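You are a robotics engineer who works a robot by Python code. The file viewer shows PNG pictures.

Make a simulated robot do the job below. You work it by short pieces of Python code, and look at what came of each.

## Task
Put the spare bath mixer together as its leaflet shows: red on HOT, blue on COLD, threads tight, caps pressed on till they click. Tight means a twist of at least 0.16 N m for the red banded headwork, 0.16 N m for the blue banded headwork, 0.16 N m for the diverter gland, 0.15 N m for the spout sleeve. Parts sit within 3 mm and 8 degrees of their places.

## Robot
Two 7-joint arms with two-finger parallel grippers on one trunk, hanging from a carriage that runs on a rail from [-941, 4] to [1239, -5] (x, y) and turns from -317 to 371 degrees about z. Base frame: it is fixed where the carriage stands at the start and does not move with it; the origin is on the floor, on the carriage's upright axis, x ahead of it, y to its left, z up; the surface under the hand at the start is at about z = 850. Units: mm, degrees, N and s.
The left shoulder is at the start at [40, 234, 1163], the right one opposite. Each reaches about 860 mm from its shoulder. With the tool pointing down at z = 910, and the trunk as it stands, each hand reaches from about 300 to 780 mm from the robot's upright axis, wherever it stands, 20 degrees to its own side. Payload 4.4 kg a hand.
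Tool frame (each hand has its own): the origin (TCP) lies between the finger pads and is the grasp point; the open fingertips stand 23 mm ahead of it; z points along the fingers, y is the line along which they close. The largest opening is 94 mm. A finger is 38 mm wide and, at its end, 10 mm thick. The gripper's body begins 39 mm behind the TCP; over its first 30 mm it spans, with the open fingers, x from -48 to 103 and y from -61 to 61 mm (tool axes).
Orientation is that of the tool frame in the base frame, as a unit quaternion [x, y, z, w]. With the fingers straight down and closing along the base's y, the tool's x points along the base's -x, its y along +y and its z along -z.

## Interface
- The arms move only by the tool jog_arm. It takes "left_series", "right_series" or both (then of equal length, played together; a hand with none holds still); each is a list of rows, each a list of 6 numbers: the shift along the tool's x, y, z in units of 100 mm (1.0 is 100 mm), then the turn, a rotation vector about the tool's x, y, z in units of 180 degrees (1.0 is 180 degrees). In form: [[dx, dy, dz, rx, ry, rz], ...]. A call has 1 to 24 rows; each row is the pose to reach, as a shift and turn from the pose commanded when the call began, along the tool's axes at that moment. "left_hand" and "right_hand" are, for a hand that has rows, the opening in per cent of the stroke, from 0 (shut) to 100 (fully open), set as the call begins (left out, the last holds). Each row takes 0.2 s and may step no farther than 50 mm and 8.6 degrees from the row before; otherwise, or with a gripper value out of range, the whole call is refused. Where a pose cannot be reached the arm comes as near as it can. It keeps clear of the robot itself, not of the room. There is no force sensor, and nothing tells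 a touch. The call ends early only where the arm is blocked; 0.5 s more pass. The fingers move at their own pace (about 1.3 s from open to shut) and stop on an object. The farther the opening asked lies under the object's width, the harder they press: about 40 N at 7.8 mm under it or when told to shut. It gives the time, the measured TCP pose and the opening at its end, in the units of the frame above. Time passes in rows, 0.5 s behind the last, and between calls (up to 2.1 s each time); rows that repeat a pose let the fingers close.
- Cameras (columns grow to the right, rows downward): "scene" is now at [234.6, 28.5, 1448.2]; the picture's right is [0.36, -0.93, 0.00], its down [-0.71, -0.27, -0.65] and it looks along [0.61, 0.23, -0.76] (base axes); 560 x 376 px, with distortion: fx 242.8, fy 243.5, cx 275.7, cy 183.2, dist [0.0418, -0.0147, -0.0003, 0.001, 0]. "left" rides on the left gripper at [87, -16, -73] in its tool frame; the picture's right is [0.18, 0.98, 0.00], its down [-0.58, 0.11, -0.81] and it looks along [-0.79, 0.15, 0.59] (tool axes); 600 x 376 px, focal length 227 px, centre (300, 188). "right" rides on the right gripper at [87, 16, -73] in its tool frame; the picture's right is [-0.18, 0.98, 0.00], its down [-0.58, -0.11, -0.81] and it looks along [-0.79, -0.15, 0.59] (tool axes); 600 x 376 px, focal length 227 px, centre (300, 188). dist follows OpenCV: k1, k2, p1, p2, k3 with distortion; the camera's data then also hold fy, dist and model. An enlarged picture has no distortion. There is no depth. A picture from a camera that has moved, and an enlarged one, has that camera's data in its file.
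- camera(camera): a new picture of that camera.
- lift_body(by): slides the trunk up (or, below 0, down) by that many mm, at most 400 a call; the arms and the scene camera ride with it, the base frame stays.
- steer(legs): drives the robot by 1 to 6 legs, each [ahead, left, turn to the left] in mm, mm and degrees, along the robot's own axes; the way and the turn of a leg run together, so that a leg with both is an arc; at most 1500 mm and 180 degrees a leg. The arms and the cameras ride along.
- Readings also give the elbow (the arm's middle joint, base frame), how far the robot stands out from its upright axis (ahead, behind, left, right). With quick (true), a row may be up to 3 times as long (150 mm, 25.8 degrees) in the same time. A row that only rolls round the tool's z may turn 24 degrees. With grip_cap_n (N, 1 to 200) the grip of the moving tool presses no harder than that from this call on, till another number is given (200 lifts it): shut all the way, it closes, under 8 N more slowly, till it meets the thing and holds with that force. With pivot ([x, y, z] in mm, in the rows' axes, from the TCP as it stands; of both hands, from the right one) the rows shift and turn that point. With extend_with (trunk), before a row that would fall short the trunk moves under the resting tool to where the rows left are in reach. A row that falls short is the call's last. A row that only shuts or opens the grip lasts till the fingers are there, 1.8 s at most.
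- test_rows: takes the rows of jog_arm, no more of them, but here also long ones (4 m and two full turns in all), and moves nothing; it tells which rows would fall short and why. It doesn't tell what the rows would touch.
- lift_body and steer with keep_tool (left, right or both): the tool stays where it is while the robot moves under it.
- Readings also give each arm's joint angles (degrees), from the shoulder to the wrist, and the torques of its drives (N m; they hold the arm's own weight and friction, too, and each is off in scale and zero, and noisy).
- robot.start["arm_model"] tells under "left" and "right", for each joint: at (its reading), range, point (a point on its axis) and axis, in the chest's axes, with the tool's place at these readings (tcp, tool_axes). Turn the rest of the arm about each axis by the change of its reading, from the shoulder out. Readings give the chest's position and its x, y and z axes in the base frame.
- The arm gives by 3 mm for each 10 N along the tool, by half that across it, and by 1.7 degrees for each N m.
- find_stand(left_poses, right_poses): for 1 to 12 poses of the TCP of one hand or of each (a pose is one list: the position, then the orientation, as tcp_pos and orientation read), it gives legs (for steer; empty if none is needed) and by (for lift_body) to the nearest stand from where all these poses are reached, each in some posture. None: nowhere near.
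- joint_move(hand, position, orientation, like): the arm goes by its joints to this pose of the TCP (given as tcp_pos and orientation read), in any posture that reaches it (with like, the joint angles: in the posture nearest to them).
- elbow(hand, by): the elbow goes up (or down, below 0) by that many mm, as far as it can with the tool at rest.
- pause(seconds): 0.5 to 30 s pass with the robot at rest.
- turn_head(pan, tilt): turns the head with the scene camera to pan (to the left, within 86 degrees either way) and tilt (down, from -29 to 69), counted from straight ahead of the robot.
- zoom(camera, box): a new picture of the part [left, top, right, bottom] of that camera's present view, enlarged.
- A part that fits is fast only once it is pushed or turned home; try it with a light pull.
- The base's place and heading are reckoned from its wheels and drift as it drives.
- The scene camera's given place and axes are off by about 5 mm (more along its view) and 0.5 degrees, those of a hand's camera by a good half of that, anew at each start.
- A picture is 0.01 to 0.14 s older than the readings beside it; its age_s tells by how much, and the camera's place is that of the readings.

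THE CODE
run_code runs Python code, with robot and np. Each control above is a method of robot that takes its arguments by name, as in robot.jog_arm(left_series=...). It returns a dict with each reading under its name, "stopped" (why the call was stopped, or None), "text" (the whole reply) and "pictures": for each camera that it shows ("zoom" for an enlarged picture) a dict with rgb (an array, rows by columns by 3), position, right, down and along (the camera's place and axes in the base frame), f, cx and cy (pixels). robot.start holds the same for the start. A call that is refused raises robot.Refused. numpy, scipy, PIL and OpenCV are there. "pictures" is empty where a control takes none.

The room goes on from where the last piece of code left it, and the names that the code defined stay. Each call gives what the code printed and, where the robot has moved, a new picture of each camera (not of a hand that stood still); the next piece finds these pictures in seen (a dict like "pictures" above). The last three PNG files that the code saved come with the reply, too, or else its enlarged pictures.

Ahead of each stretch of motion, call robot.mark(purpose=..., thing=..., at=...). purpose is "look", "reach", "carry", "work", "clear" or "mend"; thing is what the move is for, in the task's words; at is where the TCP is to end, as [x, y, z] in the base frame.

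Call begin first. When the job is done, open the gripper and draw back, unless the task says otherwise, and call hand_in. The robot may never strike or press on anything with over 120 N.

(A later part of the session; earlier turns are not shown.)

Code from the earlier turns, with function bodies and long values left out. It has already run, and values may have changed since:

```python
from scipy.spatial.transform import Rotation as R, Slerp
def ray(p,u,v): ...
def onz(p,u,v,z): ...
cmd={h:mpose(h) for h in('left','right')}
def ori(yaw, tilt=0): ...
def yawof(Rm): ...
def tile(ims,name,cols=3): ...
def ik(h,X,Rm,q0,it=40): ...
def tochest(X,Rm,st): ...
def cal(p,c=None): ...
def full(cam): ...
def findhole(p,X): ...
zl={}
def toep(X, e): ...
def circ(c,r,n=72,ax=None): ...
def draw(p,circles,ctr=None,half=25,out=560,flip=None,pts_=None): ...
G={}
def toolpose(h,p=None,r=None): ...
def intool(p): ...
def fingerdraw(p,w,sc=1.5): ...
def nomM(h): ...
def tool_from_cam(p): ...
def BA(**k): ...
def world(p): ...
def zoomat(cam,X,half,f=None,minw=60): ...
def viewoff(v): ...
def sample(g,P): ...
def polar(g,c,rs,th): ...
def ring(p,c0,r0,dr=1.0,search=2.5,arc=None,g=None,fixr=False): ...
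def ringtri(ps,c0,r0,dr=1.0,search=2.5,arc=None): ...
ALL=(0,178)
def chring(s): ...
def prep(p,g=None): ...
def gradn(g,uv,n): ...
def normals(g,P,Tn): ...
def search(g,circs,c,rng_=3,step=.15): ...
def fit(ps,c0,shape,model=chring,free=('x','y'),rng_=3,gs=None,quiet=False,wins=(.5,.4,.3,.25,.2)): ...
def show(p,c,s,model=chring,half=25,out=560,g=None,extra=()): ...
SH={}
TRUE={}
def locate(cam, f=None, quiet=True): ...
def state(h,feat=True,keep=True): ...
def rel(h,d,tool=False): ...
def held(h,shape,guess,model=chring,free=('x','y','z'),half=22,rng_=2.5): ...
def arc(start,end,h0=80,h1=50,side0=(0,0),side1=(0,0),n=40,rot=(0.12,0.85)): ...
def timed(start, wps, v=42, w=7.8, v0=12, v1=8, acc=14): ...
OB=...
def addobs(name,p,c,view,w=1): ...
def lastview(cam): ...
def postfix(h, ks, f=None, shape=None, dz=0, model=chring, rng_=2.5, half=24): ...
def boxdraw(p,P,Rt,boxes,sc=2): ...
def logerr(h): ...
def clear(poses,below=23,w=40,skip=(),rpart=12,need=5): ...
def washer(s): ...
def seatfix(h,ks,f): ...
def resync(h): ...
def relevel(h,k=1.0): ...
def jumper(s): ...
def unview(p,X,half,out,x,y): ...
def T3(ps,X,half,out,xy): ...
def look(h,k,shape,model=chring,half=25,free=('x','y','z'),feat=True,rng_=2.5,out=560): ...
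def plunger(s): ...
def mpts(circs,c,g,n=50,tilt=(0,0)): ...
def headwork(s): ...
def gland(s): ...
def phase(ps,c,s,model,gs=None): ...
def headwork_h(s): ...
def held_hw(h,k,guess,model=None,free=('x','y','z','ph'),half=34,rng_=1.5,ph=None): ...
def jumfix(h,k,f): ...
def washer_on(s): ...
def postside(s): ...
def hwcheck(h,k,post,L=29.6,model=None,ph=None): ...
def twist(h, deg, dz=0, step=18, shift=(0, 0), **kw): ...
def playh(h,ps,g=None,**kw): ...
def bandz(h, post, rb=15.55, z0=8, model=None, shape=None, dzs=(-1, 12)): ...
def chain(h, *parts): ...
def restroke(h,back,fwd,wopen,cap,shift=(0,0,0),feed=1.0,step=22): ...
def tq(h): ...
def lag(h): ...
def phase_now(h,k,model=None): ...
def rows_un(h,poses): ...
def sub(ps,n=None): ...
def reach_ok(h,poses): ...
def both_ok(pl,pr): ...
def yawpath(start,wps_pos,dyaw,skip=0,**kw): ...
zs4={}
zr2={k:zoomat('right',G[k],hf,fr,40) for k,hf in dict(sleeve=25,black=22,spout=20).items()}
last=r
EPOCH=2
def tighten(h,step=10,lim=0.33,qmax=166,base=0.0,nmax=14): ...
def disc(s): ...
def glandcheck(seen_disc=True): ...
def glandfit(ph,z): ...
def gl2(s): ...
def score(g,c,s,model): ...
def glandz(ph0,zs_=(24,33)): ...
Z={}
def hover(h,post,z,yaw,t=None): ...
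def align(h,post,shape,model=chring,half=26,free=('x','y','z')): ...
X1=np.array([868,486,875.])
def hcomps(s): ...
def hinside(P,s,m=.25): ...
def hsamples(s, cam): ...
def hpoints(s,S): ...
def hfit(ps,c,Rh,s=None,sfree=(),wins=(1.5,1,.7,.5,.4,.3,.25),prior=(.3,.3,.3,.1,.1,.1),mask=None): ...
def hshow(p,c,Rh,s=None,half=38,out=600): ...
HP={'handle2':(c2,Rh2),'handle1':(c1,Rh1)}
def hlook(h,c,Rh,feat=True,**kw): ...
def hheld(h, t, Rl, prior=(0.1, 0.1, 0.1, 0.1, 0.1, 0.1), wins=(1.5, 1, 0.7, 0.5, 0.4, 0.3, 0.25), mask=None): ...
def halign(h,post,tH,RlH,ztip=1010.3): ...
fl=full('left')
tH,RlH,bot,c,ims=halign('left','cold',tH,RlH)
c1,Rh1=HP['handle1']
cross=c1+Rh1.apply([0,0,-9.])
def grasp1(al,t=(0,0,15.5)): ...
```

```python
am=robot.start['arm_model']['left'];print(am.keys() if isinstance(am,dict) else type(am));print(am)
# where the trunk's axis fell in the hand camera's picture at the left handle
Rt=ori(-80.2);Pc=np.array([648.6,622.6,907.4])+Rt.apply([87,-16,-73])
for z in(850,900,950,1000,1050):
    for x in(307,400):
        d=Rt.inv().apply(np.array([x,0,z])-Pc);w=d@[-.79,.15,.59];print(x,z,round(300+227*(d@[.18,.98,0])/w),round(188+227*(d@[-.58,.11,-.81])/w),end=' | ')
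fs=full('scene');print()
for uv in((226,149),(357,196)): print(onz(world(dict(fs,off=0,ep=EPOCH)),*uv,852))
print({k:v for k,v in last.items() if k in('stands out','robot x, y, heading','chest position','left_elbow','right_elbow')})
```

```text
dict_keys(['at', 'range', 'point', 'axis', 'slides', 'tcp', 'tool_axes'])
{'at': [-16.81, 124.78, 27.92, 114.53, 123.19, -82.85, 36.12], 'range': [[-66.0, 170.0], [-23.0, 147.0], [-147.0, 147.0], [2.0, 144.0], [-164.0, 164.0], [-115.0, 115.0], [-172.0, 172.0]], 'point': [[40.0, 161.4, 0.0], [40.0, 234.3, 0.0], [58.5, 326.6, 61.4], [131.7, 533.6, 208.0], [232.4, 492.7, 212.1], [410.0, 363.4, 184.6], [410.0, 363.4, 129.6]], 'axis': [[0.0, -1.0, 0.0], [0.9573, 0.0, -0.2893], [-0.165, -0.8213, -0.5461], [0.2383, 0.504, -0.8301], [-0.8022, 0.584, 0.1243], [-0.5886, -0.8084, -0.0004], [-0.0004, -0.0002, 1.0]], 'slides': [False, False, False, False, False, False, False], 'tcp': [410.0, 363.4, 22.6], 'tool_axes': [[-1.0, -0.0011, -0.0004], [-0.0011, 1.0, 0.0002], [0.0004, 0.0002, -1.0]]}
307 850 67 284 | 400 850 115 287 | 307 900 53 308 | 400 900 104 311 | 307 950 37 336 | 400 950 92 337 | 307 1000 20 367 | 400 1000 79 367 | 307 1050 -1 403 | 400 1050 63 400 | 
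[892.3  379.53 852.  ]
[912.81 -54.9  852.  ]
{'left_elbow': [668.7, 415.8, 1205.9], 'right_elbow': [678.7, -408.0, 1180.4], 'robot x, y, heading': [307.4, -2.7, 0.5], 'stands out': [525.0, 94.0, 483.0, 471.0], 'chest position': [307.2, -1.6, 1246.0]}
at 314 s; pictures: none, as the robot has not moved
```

```python
s0=cmd['left']
def path1(al,back=32,t=(0,0,15.5)):
    p,Rt=grasp1(al,t);h=(p-Rt.apply([0,0,back]),Rt)
    wp=[(s0[0]+[0,0,z],s0[1]) for z in (5,12,20,28)]+arc((s0[0]+[0,0,28],s0[1]),h,h0=45,h1=90,side0=(0,60),side1=(-40,-10),rot=(.1,.9))
    return timed(s0,wp,v=42,v0=10,v1=6,acc=10),(p,Rt)
for al in(28,24,20,16,12):
    pl,g=path1(al);r=robot.test_rows(left_series=rows_un('left',sub(pl)+[g]));w=g[0]-g[1].apply([0,0,162])
    q,e,m,P=ik('left',*tochest(*g,(307,.5,1244)),[90,70,-110,50,80,-60,20])
    print(al,len(pl),'wrist dist %.0f'%np.linalg.norm(w-[345,234,1244]),r['text'][:260],q.round(),round(e,1))
```

```text
28 20 wrist dist 708 left hand would fall short: row 19, 20, 21 (row 19: the arm is stretched; short by 11.0 mm and 0.0 degrees; the last pose is in reach with the trunk moved by -50.0 mm; with extend_with the robot looks for a place from which the rows are in reach) [  73.   28. -109.   15.  105.  -95.  -11.] 4.3
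24 20 wrist dist 696 every row is in reach [  75.   33. -108.   27.  105.  -90.   -5.] 0.0
20 19 wrist dist 684 every row is in reach [  76.   38. -108.   37.  103.  -86.    0.] 0.0
16 19 wrist dist 673 every row is in reach [  77.   42. -107.   44.  102.  -81.    4.] 0.0
12 19 wrist dist 661 every row is in reach [  78.   45. -107.   50.  100.  -77.    7.] 0.0
at 314 s; pictures: scene
```

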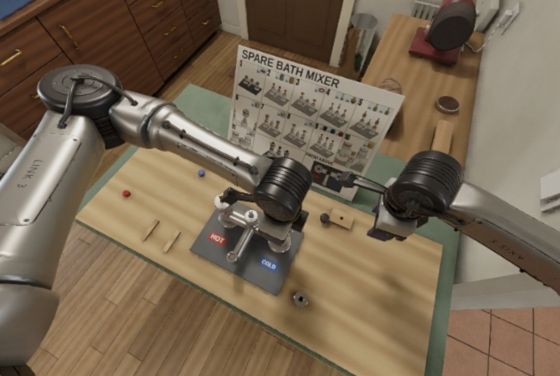

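```python
g_=world(dict(fs,off=0,ep=EPOCH));o,d=ray(g_,238,45);TL=o+d*(383-o[1])/d[1];BL=np.array([892,380,852.]);print('leaflet top left',TL)
OB['hc']=[*G['cold'][:2],28,1001]
p,Rt=grasp1(18,(0,0,16));h=(p-Rt.apply([0,0,28]),Rt)
wp=[(s0[0]+[0,0,z],s0[1]) for z in (5,12,20,30)]+arc((s0[0]+[0,0,30],s0[1]),h,h0=50,h1=100,side0=(0,90),side1=(-60,15),rot=(.1,.9))
pl=[s0]*2+timed(s0,wp,v=42,v0=10,v1=6,acc=10)
E=np.array([BL+(TL-BL)*k for k in np.linspace(0,1,60)])
print('to leaflet edge',min(np.linalg.norm(E-(a-b.apply([0,0,k])),axis=1).min() for a,b in pl for k in(0,50,100,160,210)))
clear(pl[5:],w=68,skip=('handle1',),need=4);assert reach_ok('left',pl);print([np.round(np.r_[a,yawof(q)]) for a,q in pl])
robot.mark(purpose='reach',thing='second cross handle',at=[float(x) for x in p])
playh('left',pl,g=68)
c,Rh,t,im,p=hlook('left',c1,Rh1,wins=(3,2,1.5,1,.7,.5,.4,.3,.25),prior=(.1,.1,.3,1,1,.3));tile([im],'a',1)
```

```text
leaflet top left [1046.64  383.   1108.1 ]
to leaflet edge 118.34822620801788
clearance (11.8, 'hsp', 'fing', 3.5) of 17
[array([ 689.,   91., 1007.,  -90.]), array([ 689.,   91., 1007.,  -90.]), array([ 689.,   91., 1016.,  -90.]), array([ 689.,   91., 1036.,  -90.]), array([ 692.,  117., 1046.,  -90.]), array([ 700.,  154., 1052.,  -88.]), array([ 712.,  192., 1052.,  -82.]), array([ 724.,  225., 1050.,  -75.]), array([ 735.,  253., 1046.,  -68.]), array([ 745.,  279., 1042.,  -60.]), array([ 756.,  304., 1036.,  -53.]), array([ 767.,  328., 1030.,  -46.]), array([ 778.,  351., 1024.,  -39.]), array([ 790.,  373., 1016.,  -31.]), array([ 802.,  396., 1007.,  -24.]), array([815., 419., 997., -16.]), array([830., 442., 984.,  -9.]), array([850., 467., 966.,  -1.]), array([869., 487., 944.,   3.]), array([883., 495., 926.,   3.]), array([892., 496., 913.,   3.]),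 array([895., 496., 908.,   3.])]
left t 319.5 pos [894.1 497.4 906.1] yaw 3.5 dev [-0.5   1.65 -2.26] [-0.08  0.23  0.24] grip 68.3 q [75.8, 40.2, -98.8, 39.2, 96.0, -88.5, 1.6] tq [19.81, 2.68, 4.91, -0.82, -0.13, -0.24, 0.04]
left true [893.64 496.69 905.94] true-cmd [-0.96  0.94 -2.42] rot [-0.    0.26  0.11] | cam [-1.43  0.22 -2.57] tcp [-0.5   1.65 -2.26] feat 0
top [885.32 497.29 875.74] axis [ 0.47 -0.    0.88] tilt 28.1 arm x [ 0.88  0.04 -0.47] arm y [-0.04  1.    0.02] {}
arm cross in tool [-0.03  0.19 40.17] axis in tool [-0.17 -0.   -0.98]
at 320 s; pictures: scene, left, a.png
```

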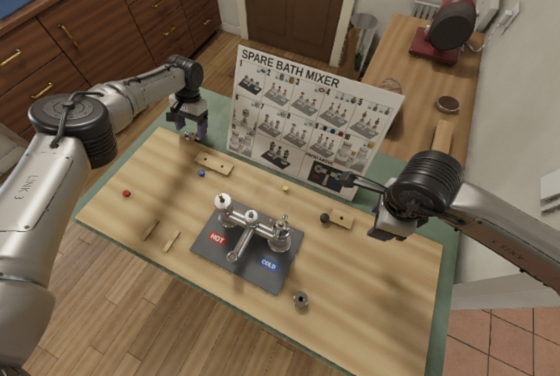

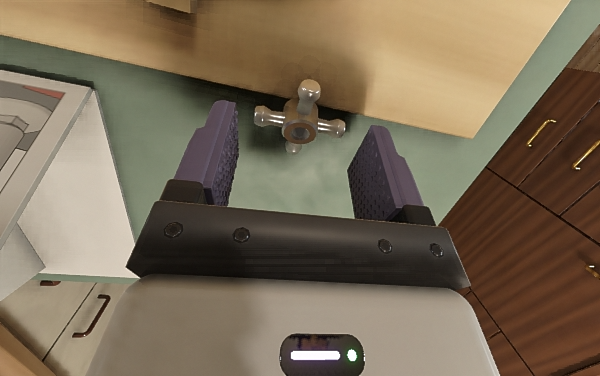

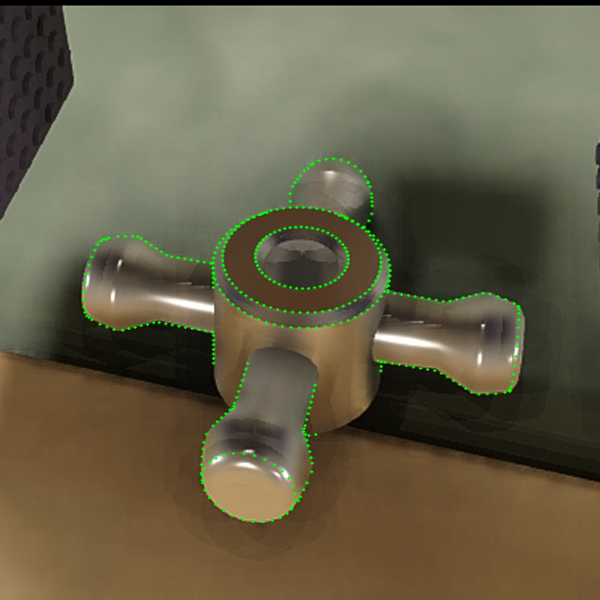

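```python
robot.mark(purpose='reach',thing='second cross handle',at=[886,496,882])
playh('left',[rel('left',[0,0,8],True),rel('left',[0,0,17],True),rel('left',[0,0,22.5],True),rel('left',[0,0,24.8],True)])
c,Rh,t,im,p=hlook('left',c,Rh,prior=(.1,.1,.3,1,1,.3));tile([im],'a',1)
```

```text
left t 320.6 pos [885.5 495.6 881.7] yaw 3.5 dev [-1.45 -0.44 -3.07] [-0.08  0.23  0.24] grip 68.3 q [73.4, 40.3, -98.2, 39.4, 95.5, -86.4, 1.7] tq [19.75, 3.62, 5.26, -0.33, -0.09, -0.22, 0.03]
left true [885.5  495.64 881.76] true-cmd [-1.44 -0.4  -3.02] rot [0.04 0.36 0.13] | cam [-1.44 -0.36 -2.96] tcp [-1.45 -0.44 -3.07] feat 0
top [885.21 496.04 874.69] axis [0.47 0.   0.88] tilt 28.2 arm x [ 0.88  0.04 -0.47] arm y [-0.04  1.    0.02] {}
arm cross in tool [-0.42  0.2  15.68] axis in tool [-0.17  0.   -0.98]
at 321 s; pictures: scene, left, a.png
```

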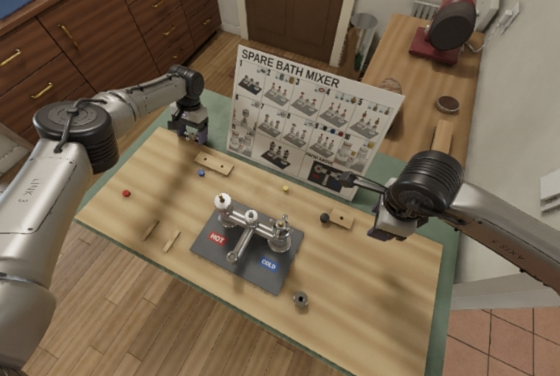

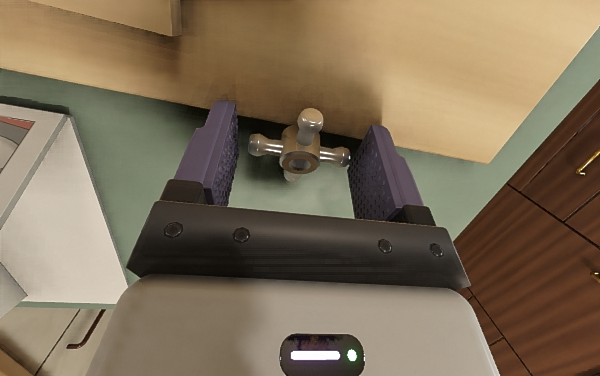

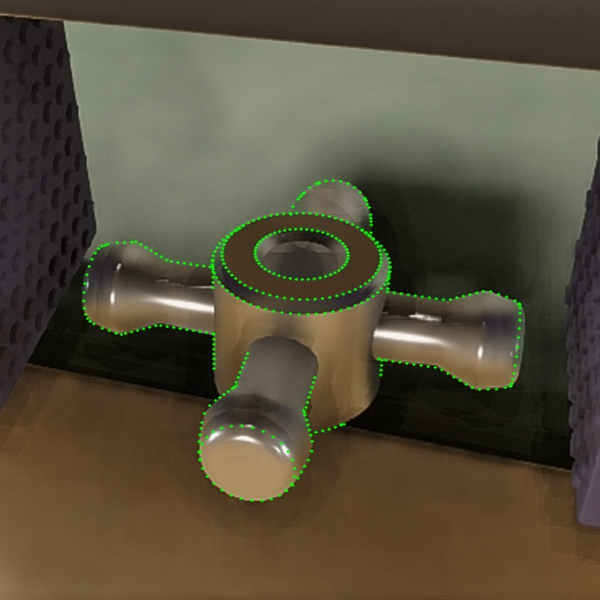

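```python
robot.mark(purpose='reach',thing='second cross handle',at=[886,496,882])
playh('left',[cmd['left']],g=0,grip_cap_n=7,quiet=True);print(last['left_grip_width'])
playh('left',[cmd['left']],g=0,grip_cap_n=22,quiet=True);print(last['left_grip_width'])
P,Rt=TRUE['left'];tH,RlH,im=hheld('left',Rt.inv().apply(c-P),Rt.inv()*Rh);tile([im],'a',1)
del OB['handle1']
Rw=R.from_euler('z',-.3,degrees=True);Rend=Rw*RlH.inv();print(Rend.apply([0,0,1]),Rend.apply([0,1,0]))
end=(np.r_[G['hot'][:2],1023+20]-Rend.apply(tH),Rend);print(end[0])
s0=cmd['left'];up=rel('left',[0,0,-22],True)
wp=[rel('left',[0,0,-k],True) for k in(4,10,16,22)]+arc(up,end,h0=110,h1=62,side0=(5,0),side1=(12,22),rot=(.08,.85))
pl=timed(s0,wp,v=32,v0=6,v1=6,acc=8)
print('to leaflet edge',min(np.linalg.norm(E-(a-b.apply([0,0,k])),axis=1).min() for a,b in pl for k in(0,50,100,160,210)))
clear(pl,below=27,w=55,rpart=28);assert reach_ok('left',pl);print([np.round(p) for p,q in pl])
```

```text
55.5
55.2
top [885.89 496.68 874.83] axis [ 0.47 -0.01  0.88] tilt 27.9 arm x [ 0.88  0.04 -0.47] arm y [-0.03  1.    0.02] {}
top in tool [-1.6  -0.12  6.87] cross [-0.07 -0.11 15.75] axis [-0.17 -0.   -0.99] arms [-0.98 -0.02  0.17] [-0.02  1.    0.  ]
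[ 0.17  0.   -0.99] [-0.01  1.   -0.  ]
[ 686.72  241.89 1049.5 ]
to leaflet edge 117.33600288607417
clearance (11.4, 'hsp', 'part', 16.0) of 17
[array([889., 496., 890.]), array([893., 496., 903.]), array([893., 493., 925.]), array([885., 483., 951.]), array([872., 467., 974.]), array([856., 448., 994.]), array([ 839.,  428., 1011.]), array([ 822.,  407., 1025.]), array([ 803.,  385., 1038.]), array([ 784.,  363., 1049.]), array([ 765.,  340., 1058.]), array([ 746.,  316., 1065.]), array([ 726.,  292., 1069.]), array([ 707.,  269., 1068.]), array([ 695.,  253., 1063.]), array([ 688.,  244., 1055.]), array([ 687.,  242., 1050.])]
at 324 s; pictures: scene, left, a.png
```

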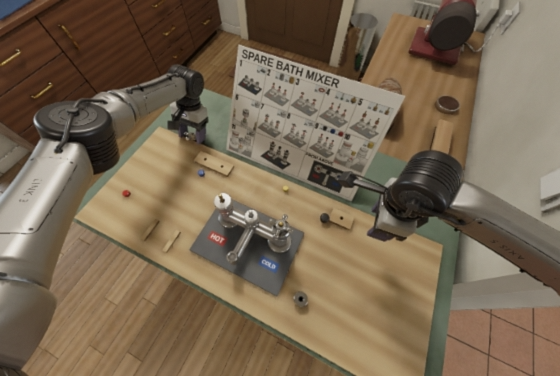

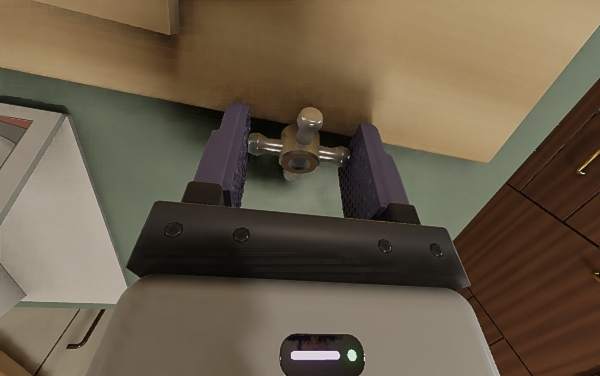

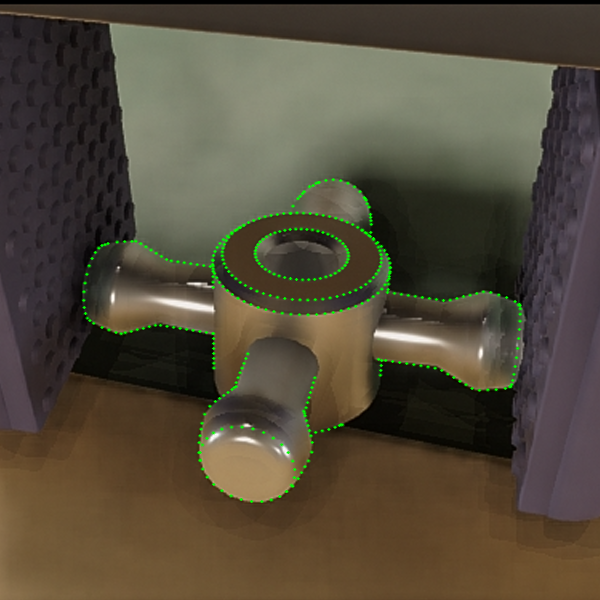

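```python
robot.mark(purpose='carry',thing='second cross handle',at=[float(x) for x in end[0]])
playh('left',pl)
tH,RlH,bot,c,ims=halign('left','hot',tH,RlH);tile(ims,'a',2)
```

```text
left t 328.2 pos [ 686.2  241.9 1047.4] yaw 1.2 dev [-0.52  0.01 -2.1 ] [-0.24  0.34  0.33] grip 55.1 q [88.5, 61.3, -96.3, 137.0, 74.7, -83.0, 77.6] tq [11.81, -0.06, 7.53, 0.63, -0.2, 0.12, -0.03]
left true [ 685.96  242.38 1047.32] true-cmd [-0.76  0.49 -2.18] rot [-0.16  0.15  0.26] | cam [-0.78  0.56 -2.36] tcp [-0.52  0.01 -2.1 ] feat 1
top [ 689.29  242.45 1040.18] axis [-0.  0.  1.] tilt 0.3 arm x [ 1. -0.  0.] arm y [ 0.  1. -0.] {}
top in tool [-2.15 -0.03  7.41] cross [-0.68 -0.02 16.3 ] axis [-0.16 -0.   -0.99] arms [-0.99 -0.02  0.16] [-0.02  1.    0.  ]
  fit [689.74 242.07 941.86] {} q [0.71]
hub bottom [ 689.4   242.32 1020.3 ] axis [-0.  0.  1.] arm yaw -0.0 bottom-post(seen) [-0.35  0.25] (map) [-0.06  0.52]
at 328 s; pictures: scene, left, a.png
```

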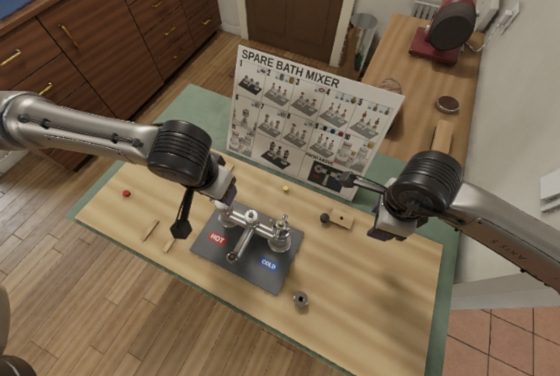

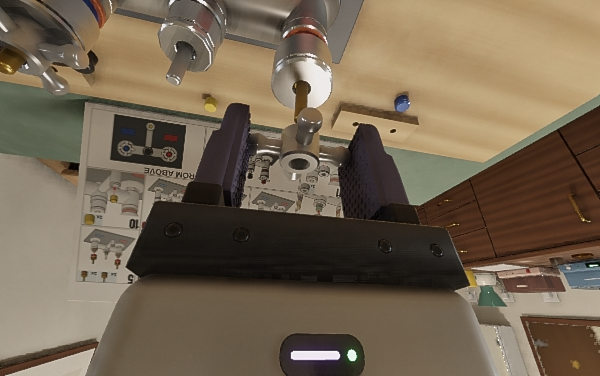

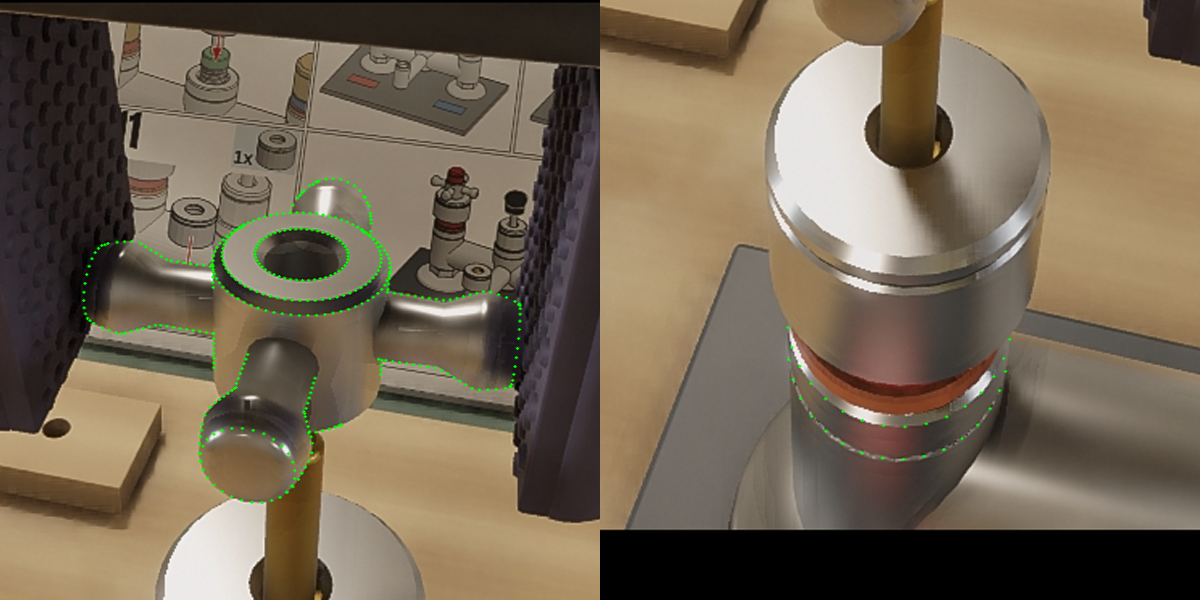

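```python
fl=full('left')
for k,hf in(('bluecap',20),('yellow',20)): Z[k,'left5']=zoomat('left',G[k],hf,fl)
robot.mark(purpose='carry',thing='second cross handle',at=[687,242,1030])
playh('left',[rel('left',[.1,-.1,-4]),rel('left',[.1,-.15,-8]),rel('left',[.1,-.15,-11]),rel('left',[.1,-.15,-14]),rel('left',[.1,-.15,-18])])
tH,RlH,bot,c,ims=halign('left','hot',tH,RlH);tile(ims,'a',2)
```

```text
left t 329.5 pos [ 686.6  242.6 1030.4] yaw 1.2 dev [-0.22  0.86 -1.1 ] [-0.24  0.34  0.33] grip 55.1 q [86.4, 61.1, -97.3, 136.4, 71.9, -81.7, 77.7] tq [12.03, -0.04, 7.68, 1.2, -0.22, 0.16, -0.02]
left true [ 686.87  242.57 1030.68] true-cmd [ 0.05  0.83 -0.82] rot [-0.19  0.13  0.32] | cam [ 0.03  1.18 -0.53] tcp [-0.22  0.86 -1.1 ] feat 1
top [ 690.06  242.87 1024.12] axis [-0.  0.  1.] tilt 0.3 arm x [1. 0. 0.] arm y [-0.  1. -0.] {}
top in tool [-2.02 -0.08  7.3 ] cross [-0.53 -0.07 16.18] axis [-0.17 -0.   -0.99] arms [-0.99 -0.02  0.17] [-0.02  1.    0.  ]
  fit [689.9  242.29 941.86] {} q [0.71]
hub bottom [ 690.1   242.44 1003.75] axis [-0.  0.  1.] arm yaw 0.1 bottom-post(seen) [0.2  0.15] (map) [0.64 0.64]
at 330 s; pictures: scene, left, a.png
```

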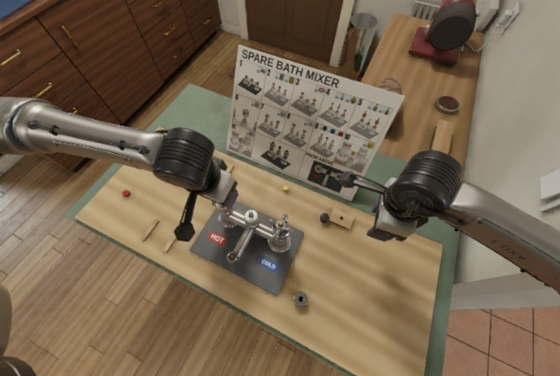

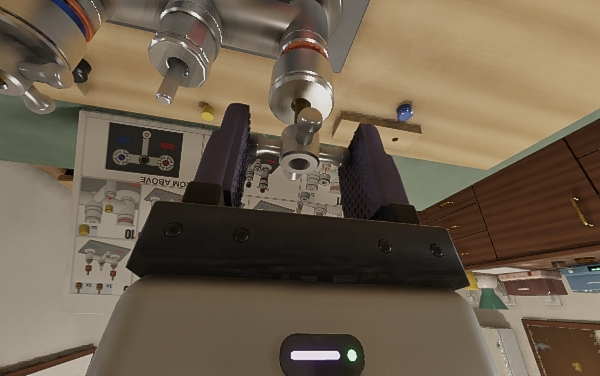

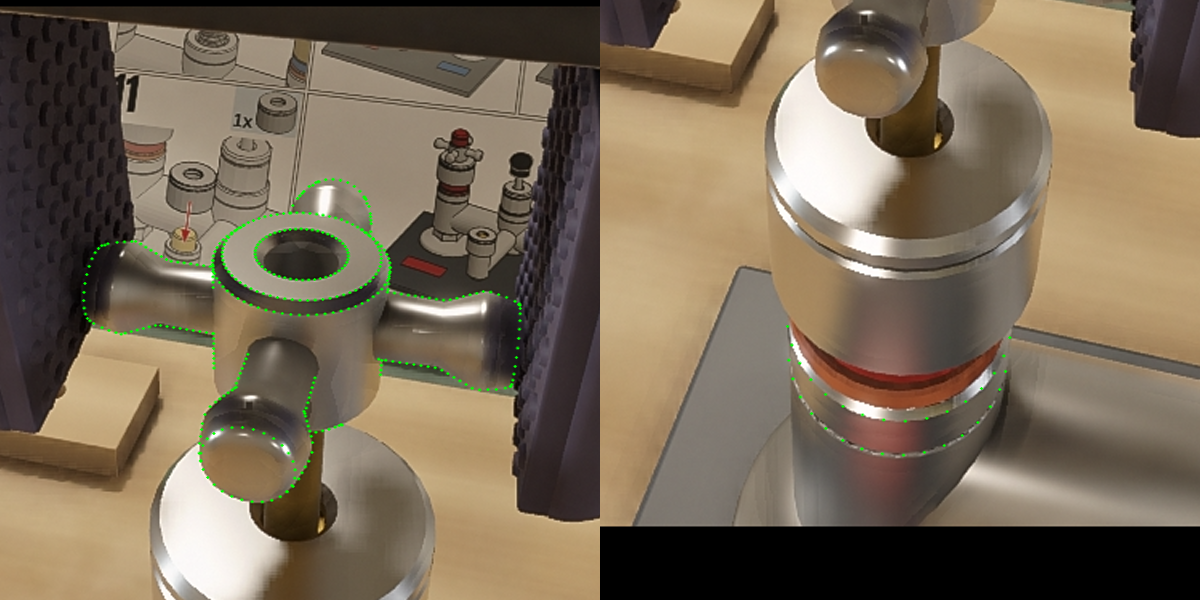

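```python
robot.mark(purpose='carry',thing='second cross handle',at=[687,242,1007])
playh('left',[rel('left',[0,0,-5]),rel('left',[0,0,-12]),rel('left',[0,0,-18]),rel('left',[0,0,-22.3]),rel('left',[0,0,-24.6])])
tH,RlH,bot,c,ims=halign('left','hot',tH,RlH);tile(ims,'a',2)
V={'redcap':[Z['redcap','scene2'],Z['redcap','left'],zl['redcap']],'bluecap':[zs4['bluecap'],Z['bluecap','left'],Z['bluecap','left2']],
   'black':[Z['black','scene2'],zr2['black'],Z['black','left2']],'yellow':[Z['yellow','scene2'],Z['yellow','left4'],Z['yellow','left5']],'sleeve':[Z['sleeve','scene2'],zr2['sleeve'],Z['sleeve','left4']]}
ims=[draw(V[k][i],[(G[k],.2)],half=24,out=360) for i in range(3) for k in V];tile(ims,'b',5)
```

```text
left t 330.8 pos [ 687.8  243.3 1007.4] yaw 1.1 dev [0.98 1.56 0.5 ] [-0.11  0.21  0.22] grip 55.1 q [85.8, 60.6, -100.5, 135.7, 68.9, -79.4, 78.4] tq [10.42, -0.74, 6.34, 0.86, -0.26, 0.08, -0.01]
left true [ 687.18  242.64 1007.79] true-cmd [0.36 0.9  0.89] rot [-0.19  0.18  0.3 ] | cam [-0.72 -0.36  0.18] tcp [0.98 1.56 0.5 ] feat 1
top [ 689.52  241.38 1000.17] axis [0.01 0.   1.  ] tilt 0.3 arm x [ 1.    0.   -0.01] arm y [-0.  1. -0.] {}
top in tool [-2.23 -0.04  7.39] cross [-0.7   0.   16.26] axis [-0.17 -0.   -0.98] arms [-0.98 -0.02  0.17] [-0.02  1.   -0.  ]
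  fit [690.1  242.08 941.86] {} q [0.76]
hub bottom [690.52 242.61 980.8 ] axis [0.01 0.   1.  ] arm yaw 0.1 bottom-post(seen) [0.42 0.53] (map) [1.07 0.82]
at 331 s; pictures: scene, left, a.png, b.png
```

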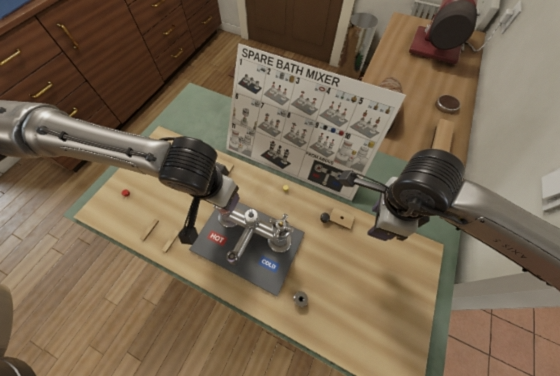

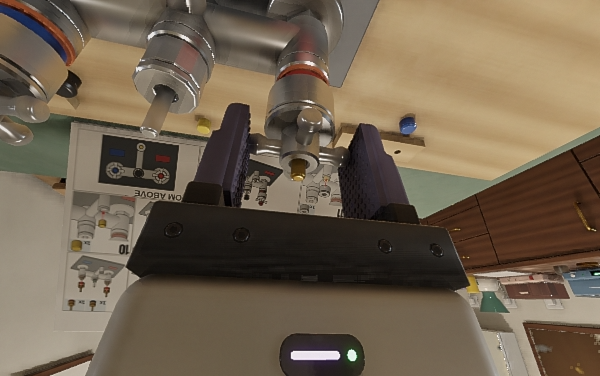

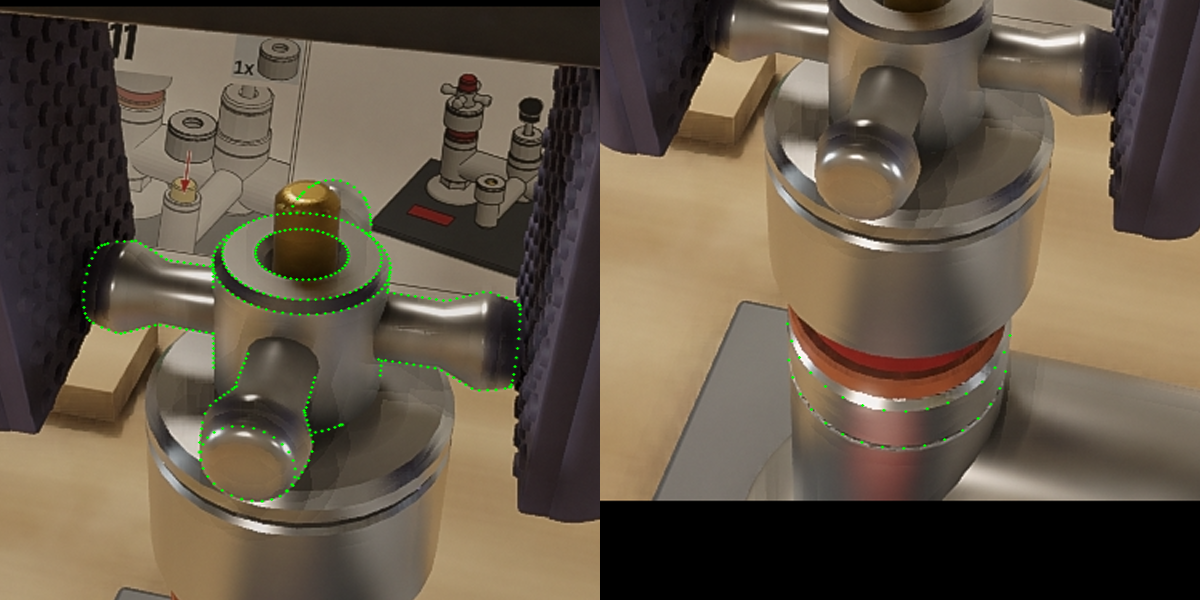

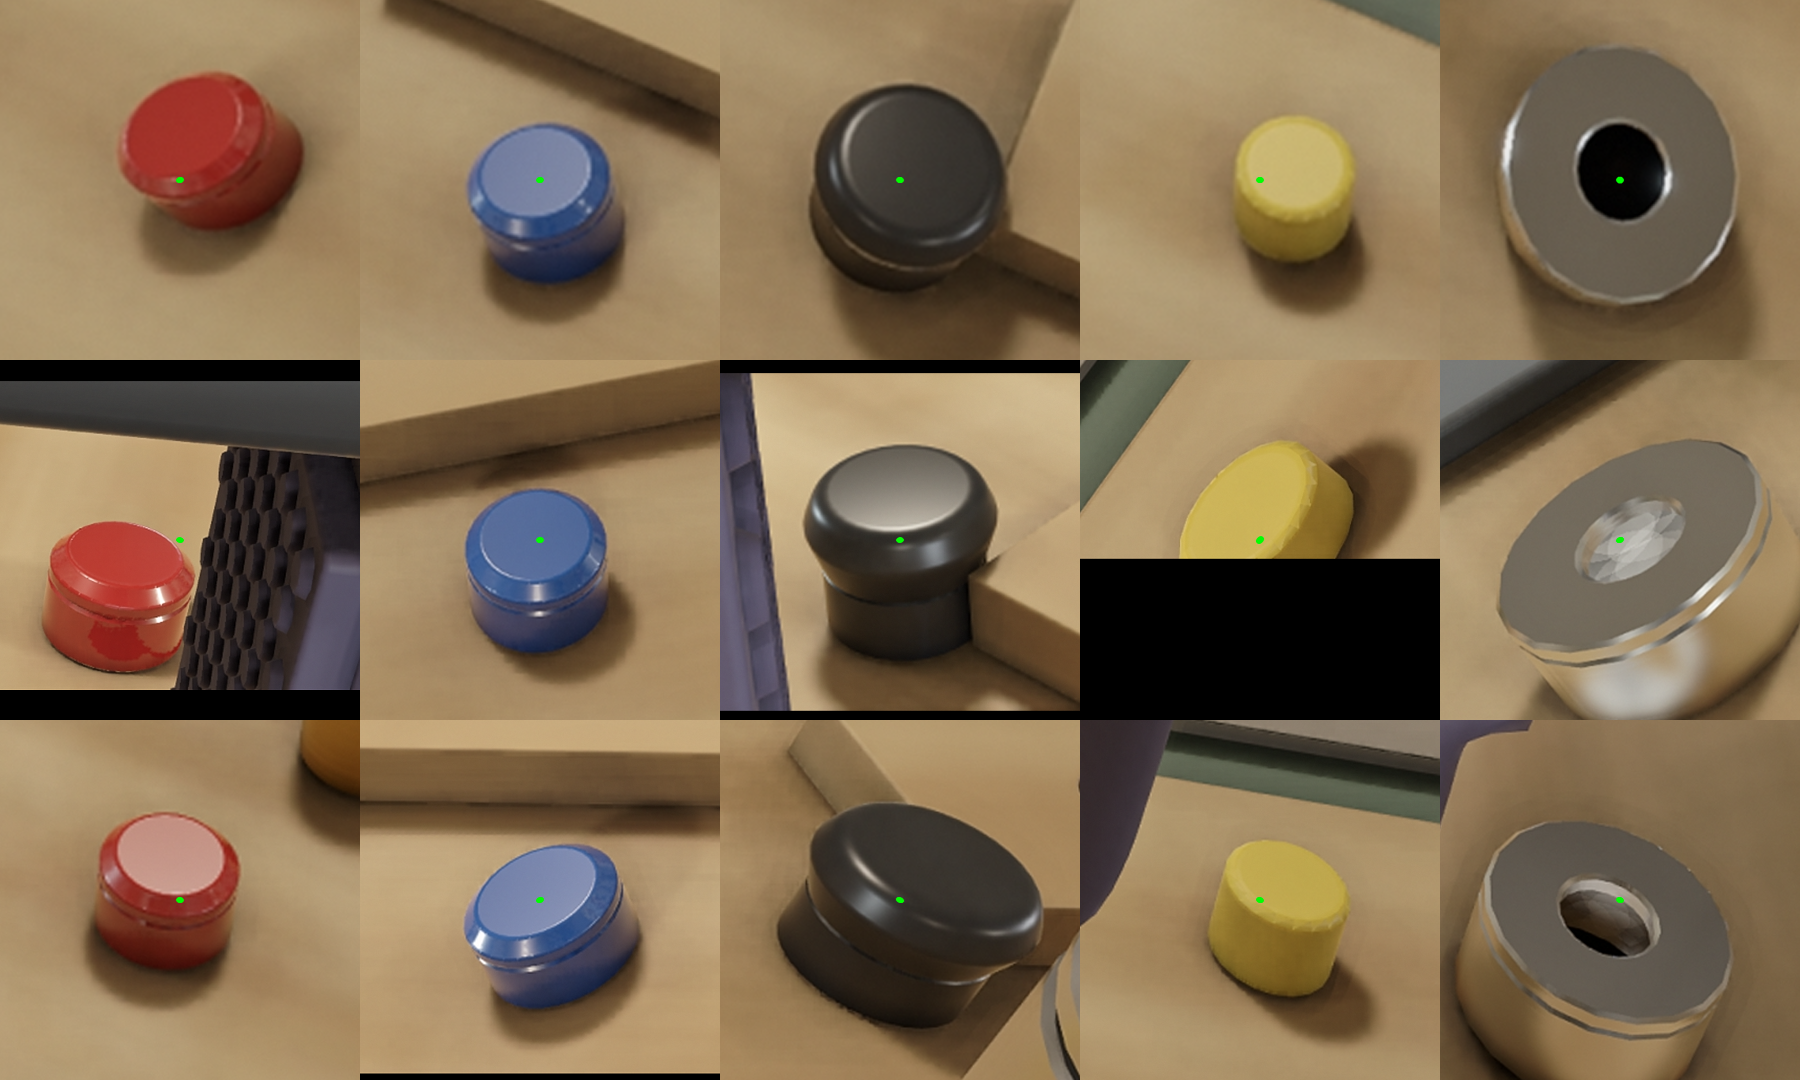

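```python
def capm(s): return [(s['rt'],0,ALL),(s['ro'],-s['c'],(0,100)),(s['rb'],-s['h'],(0,70))]
def knobm(s): return [(s['rt'],0,(180,70)),(s['ro'],-s['c'],(95,22)),(s['ro'],-s['c'],(-95,22)),(s['rb'],-s['hn'],(0,60)),(s['rb'],-s['h'],(0,70))]
px={'redcap':[(182,125),(122,553-360),(170,857-720)],'bluecap':[(538-360,175),(536-360,538-360),(540-360,893-720)],'black':[(908-720,155),(900-720,488-360),(935-720,862-720)],
    'yellow':[(1296-1080,163),None,(1287-1080,878-720)],'sleeve':[(1624-1440,170),(1630-1440,540-360),(1608-1440,915-720)]}
init={'redcap':(capm,dict(rt=7,ro=9.3,c=2.3,rb=9.2,h=12.5)),'bluecap':(capm,dict(rt=7,ro=9.3,c=2.3,rb=9.2,h=12.5)),'black':(knobm,dict(rt=10,ro=12.6,c=3.8,rb=10,hn=12,h=20)),
      'yellow':(capm,dict(rt=6.8,ro=7.7,c=1,rb=7.6,h=13.5)),'sleeve':(chring,dict(ro=16,ri=5.8,co=1.0,ci=1.0))}
ims={};G0={k:G[k].copy() for k in V}
for k in V:
    ps=[p for p,q in zip(V[k],px[k]) if q];X,e=T3(ps,G0[k],24,360,[q for q in px[k] if q]);print(k,X,np.round(e,2))
    m,s=init[k];s=dict(s)
    if 'h' in s: s['h']=X[2]-860.5
    c,s=fit(ps,X,s,m,free=('x','y','z')+tuple(s),rng_=0,wins=(1,.7,.5,.4,.3,.25));G[k]=c;SH[k]=s
    ims[k]=[show(p,c,s,m,half=24,out=360) for p in V[k]]
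tile([ims[k][i] for i in range(3) for k in V],'a',5)
```

```text
redcap [627.53 546.06 871.75] [0.52 0.25 0.53]
  fit [627.59 546.16 871.55] {'rt': 7.3, 'ro': 9.615, 'c': 1.542, 'rb': 9.407, 'h': 12.311} q [0.6, 0.58, 0.4]
bluecap [775.2  391.95 872.18] [0.17 0.22 0.35]
  fit [775.22 392.22 872.79] {'rt': 7.44, 'ro': 9.634, 'c': 1.686, 'rb': 10.016, 'h': 11.738} q [0.72, 0.69, 0.65]
black [799.08   8.74 880.27] [0.66 0.53 0.68]
  fit [798.84   8.12 880.2 ] {'rt': 10.959, 'ro': 12.784, 'c': 3.983, 'rb': 10.631, 'hn': 10.633, 'h': 19.96} q [0.65, 0.73, 0.38]
yellow [836.78 141.35 873.32] [0.12 0.12]
  fit [836.86 141.13 873.05] {'rt': 7.123, 'ro': 7.764, 'c': 1.238, 'rb': 8.118, 'h': 12.989} q [0.71, 0.64]
sleeve [587.54  -8.24 879.03] [0.74 0.43 0.51]
  fit [587.5   -7.62 879.11] {'ro': 15.768, 'ri': 5.927, 'co': 0.643, 'ci': 0.61} q [0.33, 0.82, 0.85]
at 331 s; pictures: a.png
```

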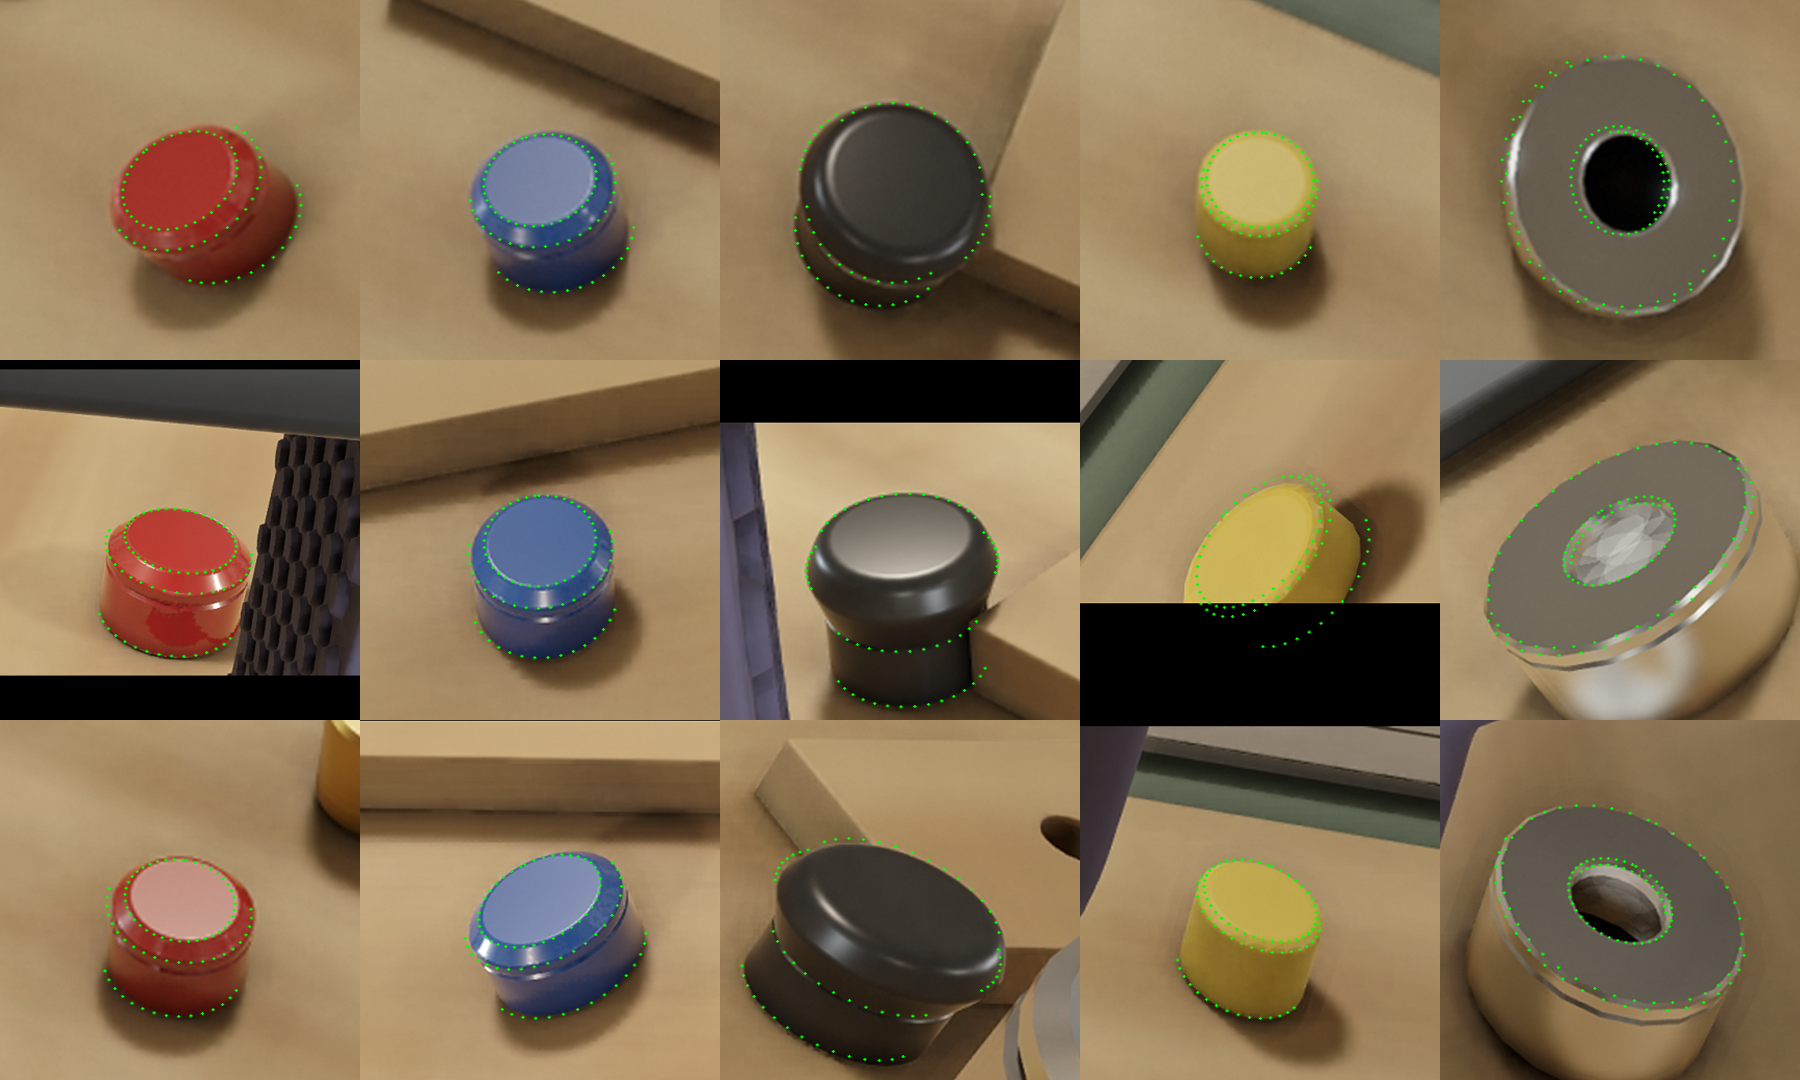

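```python
OB['hh']=[*G['hot'][:2],28,1001]
SH['cap']=dict(rt=7.35,ro=9.55,c=1.7,rb=9.5,h=12.0)
for k,r_ in(('redcap',10),('bluecap',10),('black',13),('yellow',8),('sleeve',16)): OB[k]=[*G[k][:2],r_,G[k][2]]
s0=cmd['left'];tgt=np.r_[G['bluecap'][:2],885.3+24]
wp=[(s0[0]+[0,0,z],s0[1]) for z in (5,12,20,30)]+arc((s0[0]+[0,0,30],s0[1]),(tgt,ori(0)),h0=50,h1=130,side0=(6,30),side1=(-5,0),rot=(.1,.8))
pl=[s0]*2+timed(s0,wp,v=38,v0=10,v1=6,acc=10)
clear(pl[5:],w=64,skip=('bluecap',),need=4);assert reach_ok('left',pl);print([np.round(a) for a,q in pl])
robot.mark(purpose='reach',thing='blue cap',at=[float(x) for x in tgt])
playh('left',pl,g=64)
t,im,p=look('left','bluecap',SH['cap'],capm,half=18,free=('x','y','rt','ro','c','rb','h'),rng_=3.5);tile([im],'a',1)
```

```text
clearance (15.1, 'hsp', 'fing', 0.5) of 9
[array([ 687.,  242., 1007.]), array([ 687.,  242., 1007.]), array([ 687.,  242., 1016.]), array([ 687.,  242., 1034.]), array([ 693.,  258., 1052.]), array([ 708.,  288., 1056.]), array([ 724.,  316., 1047.]), array([ 739.,  341., 1031.]), array([ 753.,  362., 1008.]), array([764., 378., 981.]), array([771., 388., 951.]), array([774., 391., 929.]), array([775., 392., 915.]), array([775., 392., 909.])]
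left t 334.4 pos [774.8 392.3 906.6] yaw 0.2 dev [-0.42  0.08 -2.7 ] [-0.   -0.    0.23] grip 64.4 q [77.4, 64.3, -102.8, 101.7, 79.1, -67.7, 39.8] tq [13.79, 2.37, 8.45, 1.42, -0.08, 0.05, 0.01]
left true [774.9  391.87 906.37] true-cmd [-0.31 -0.35 -2.93] rot [0.1  0.07 0.06] | cam [-0.22 -0.1  -2.98] tcp [-0.42  0.08 -2.7 ] feat 1
  fit [775.48 392.4  872.79] {'rt': 7.164, 'ro': 9.39, 'c': 1.604, 'rb': 9.432, 'h': 12.345} q [0.93]
bluecap in tool [-0.62  0.47 33.58]
at 334 s; pictures: scene, left, a.png
```

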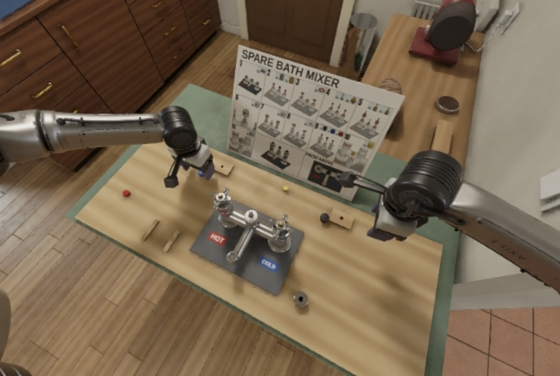

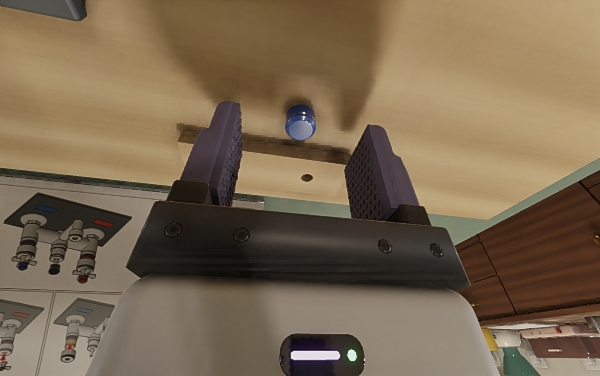

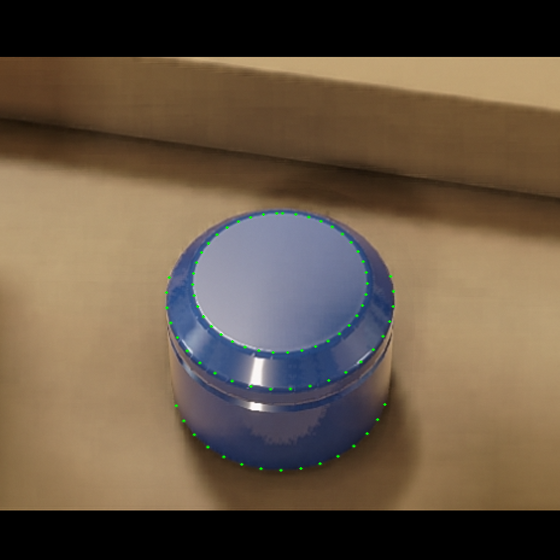

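```python
SH['cap']=dict(rt=7.16,ro=9.4,c=1.6,rb=9.43,h=12.3)
robot.mark(purpose='reach',thing='blue cap',at=[775,392,886])
playh('left',[rel('left',[-.3,.2,8],True),rel('left',[-.4,.3,16],True),rel('left',[-.4,.3,20.8],True)],g=30)
t,im0,p=look('left','bluecap',SH['cap'],capm,half=18,free=('x','y','z'))
if abs(t[1])<1.6 and 11.5<t[2]<15:
    playh('left',[cmd['left']],g=0,grip_cap_n=7,quiet=True);print(last['left_grip_width'])
    playh('left',[cmd['left']],g=0,grip_cap_n=40,quiet=True);print(last['left_grip_width'])
    im=held('left',SH['cap'],t*[1,0,1],capm,half=16);tile([im0,im],'a',2)
```

```text
left t 335.6 pos [776.3 393.9 886.9] yaw 0.2 dev [ 0.68  1.38 -1.6 ] [-0.    0.11  0.23] grip 44.2 q [75.4, 63.3, -103.1, 99.7, 78.3, -65.7, 39.4] tq [13.53, 2.36, 8.1, 1.63, 0.09, -0.04, -0.1]
left true [775.92 393.38 886.97] true-cmd [ 0.3   0.86 -1.53] rot [-0.    0.16  0.01] | cam [-0.32  1.79 -1.34] tcp [ 0.68  1.38 -1.6 ] feat 1
  fit [774.79 392.36 873.79] {} q [0.52]
bluecap in tool [ 1.09 -1.02 13.19]
18.4
18.2
  fit [773.91 393.87 874.4 ] {} q [0.53]
left held at [ 1.27 -0.43 12.68]
at 338 s; pictures: scene, left, a.png
```

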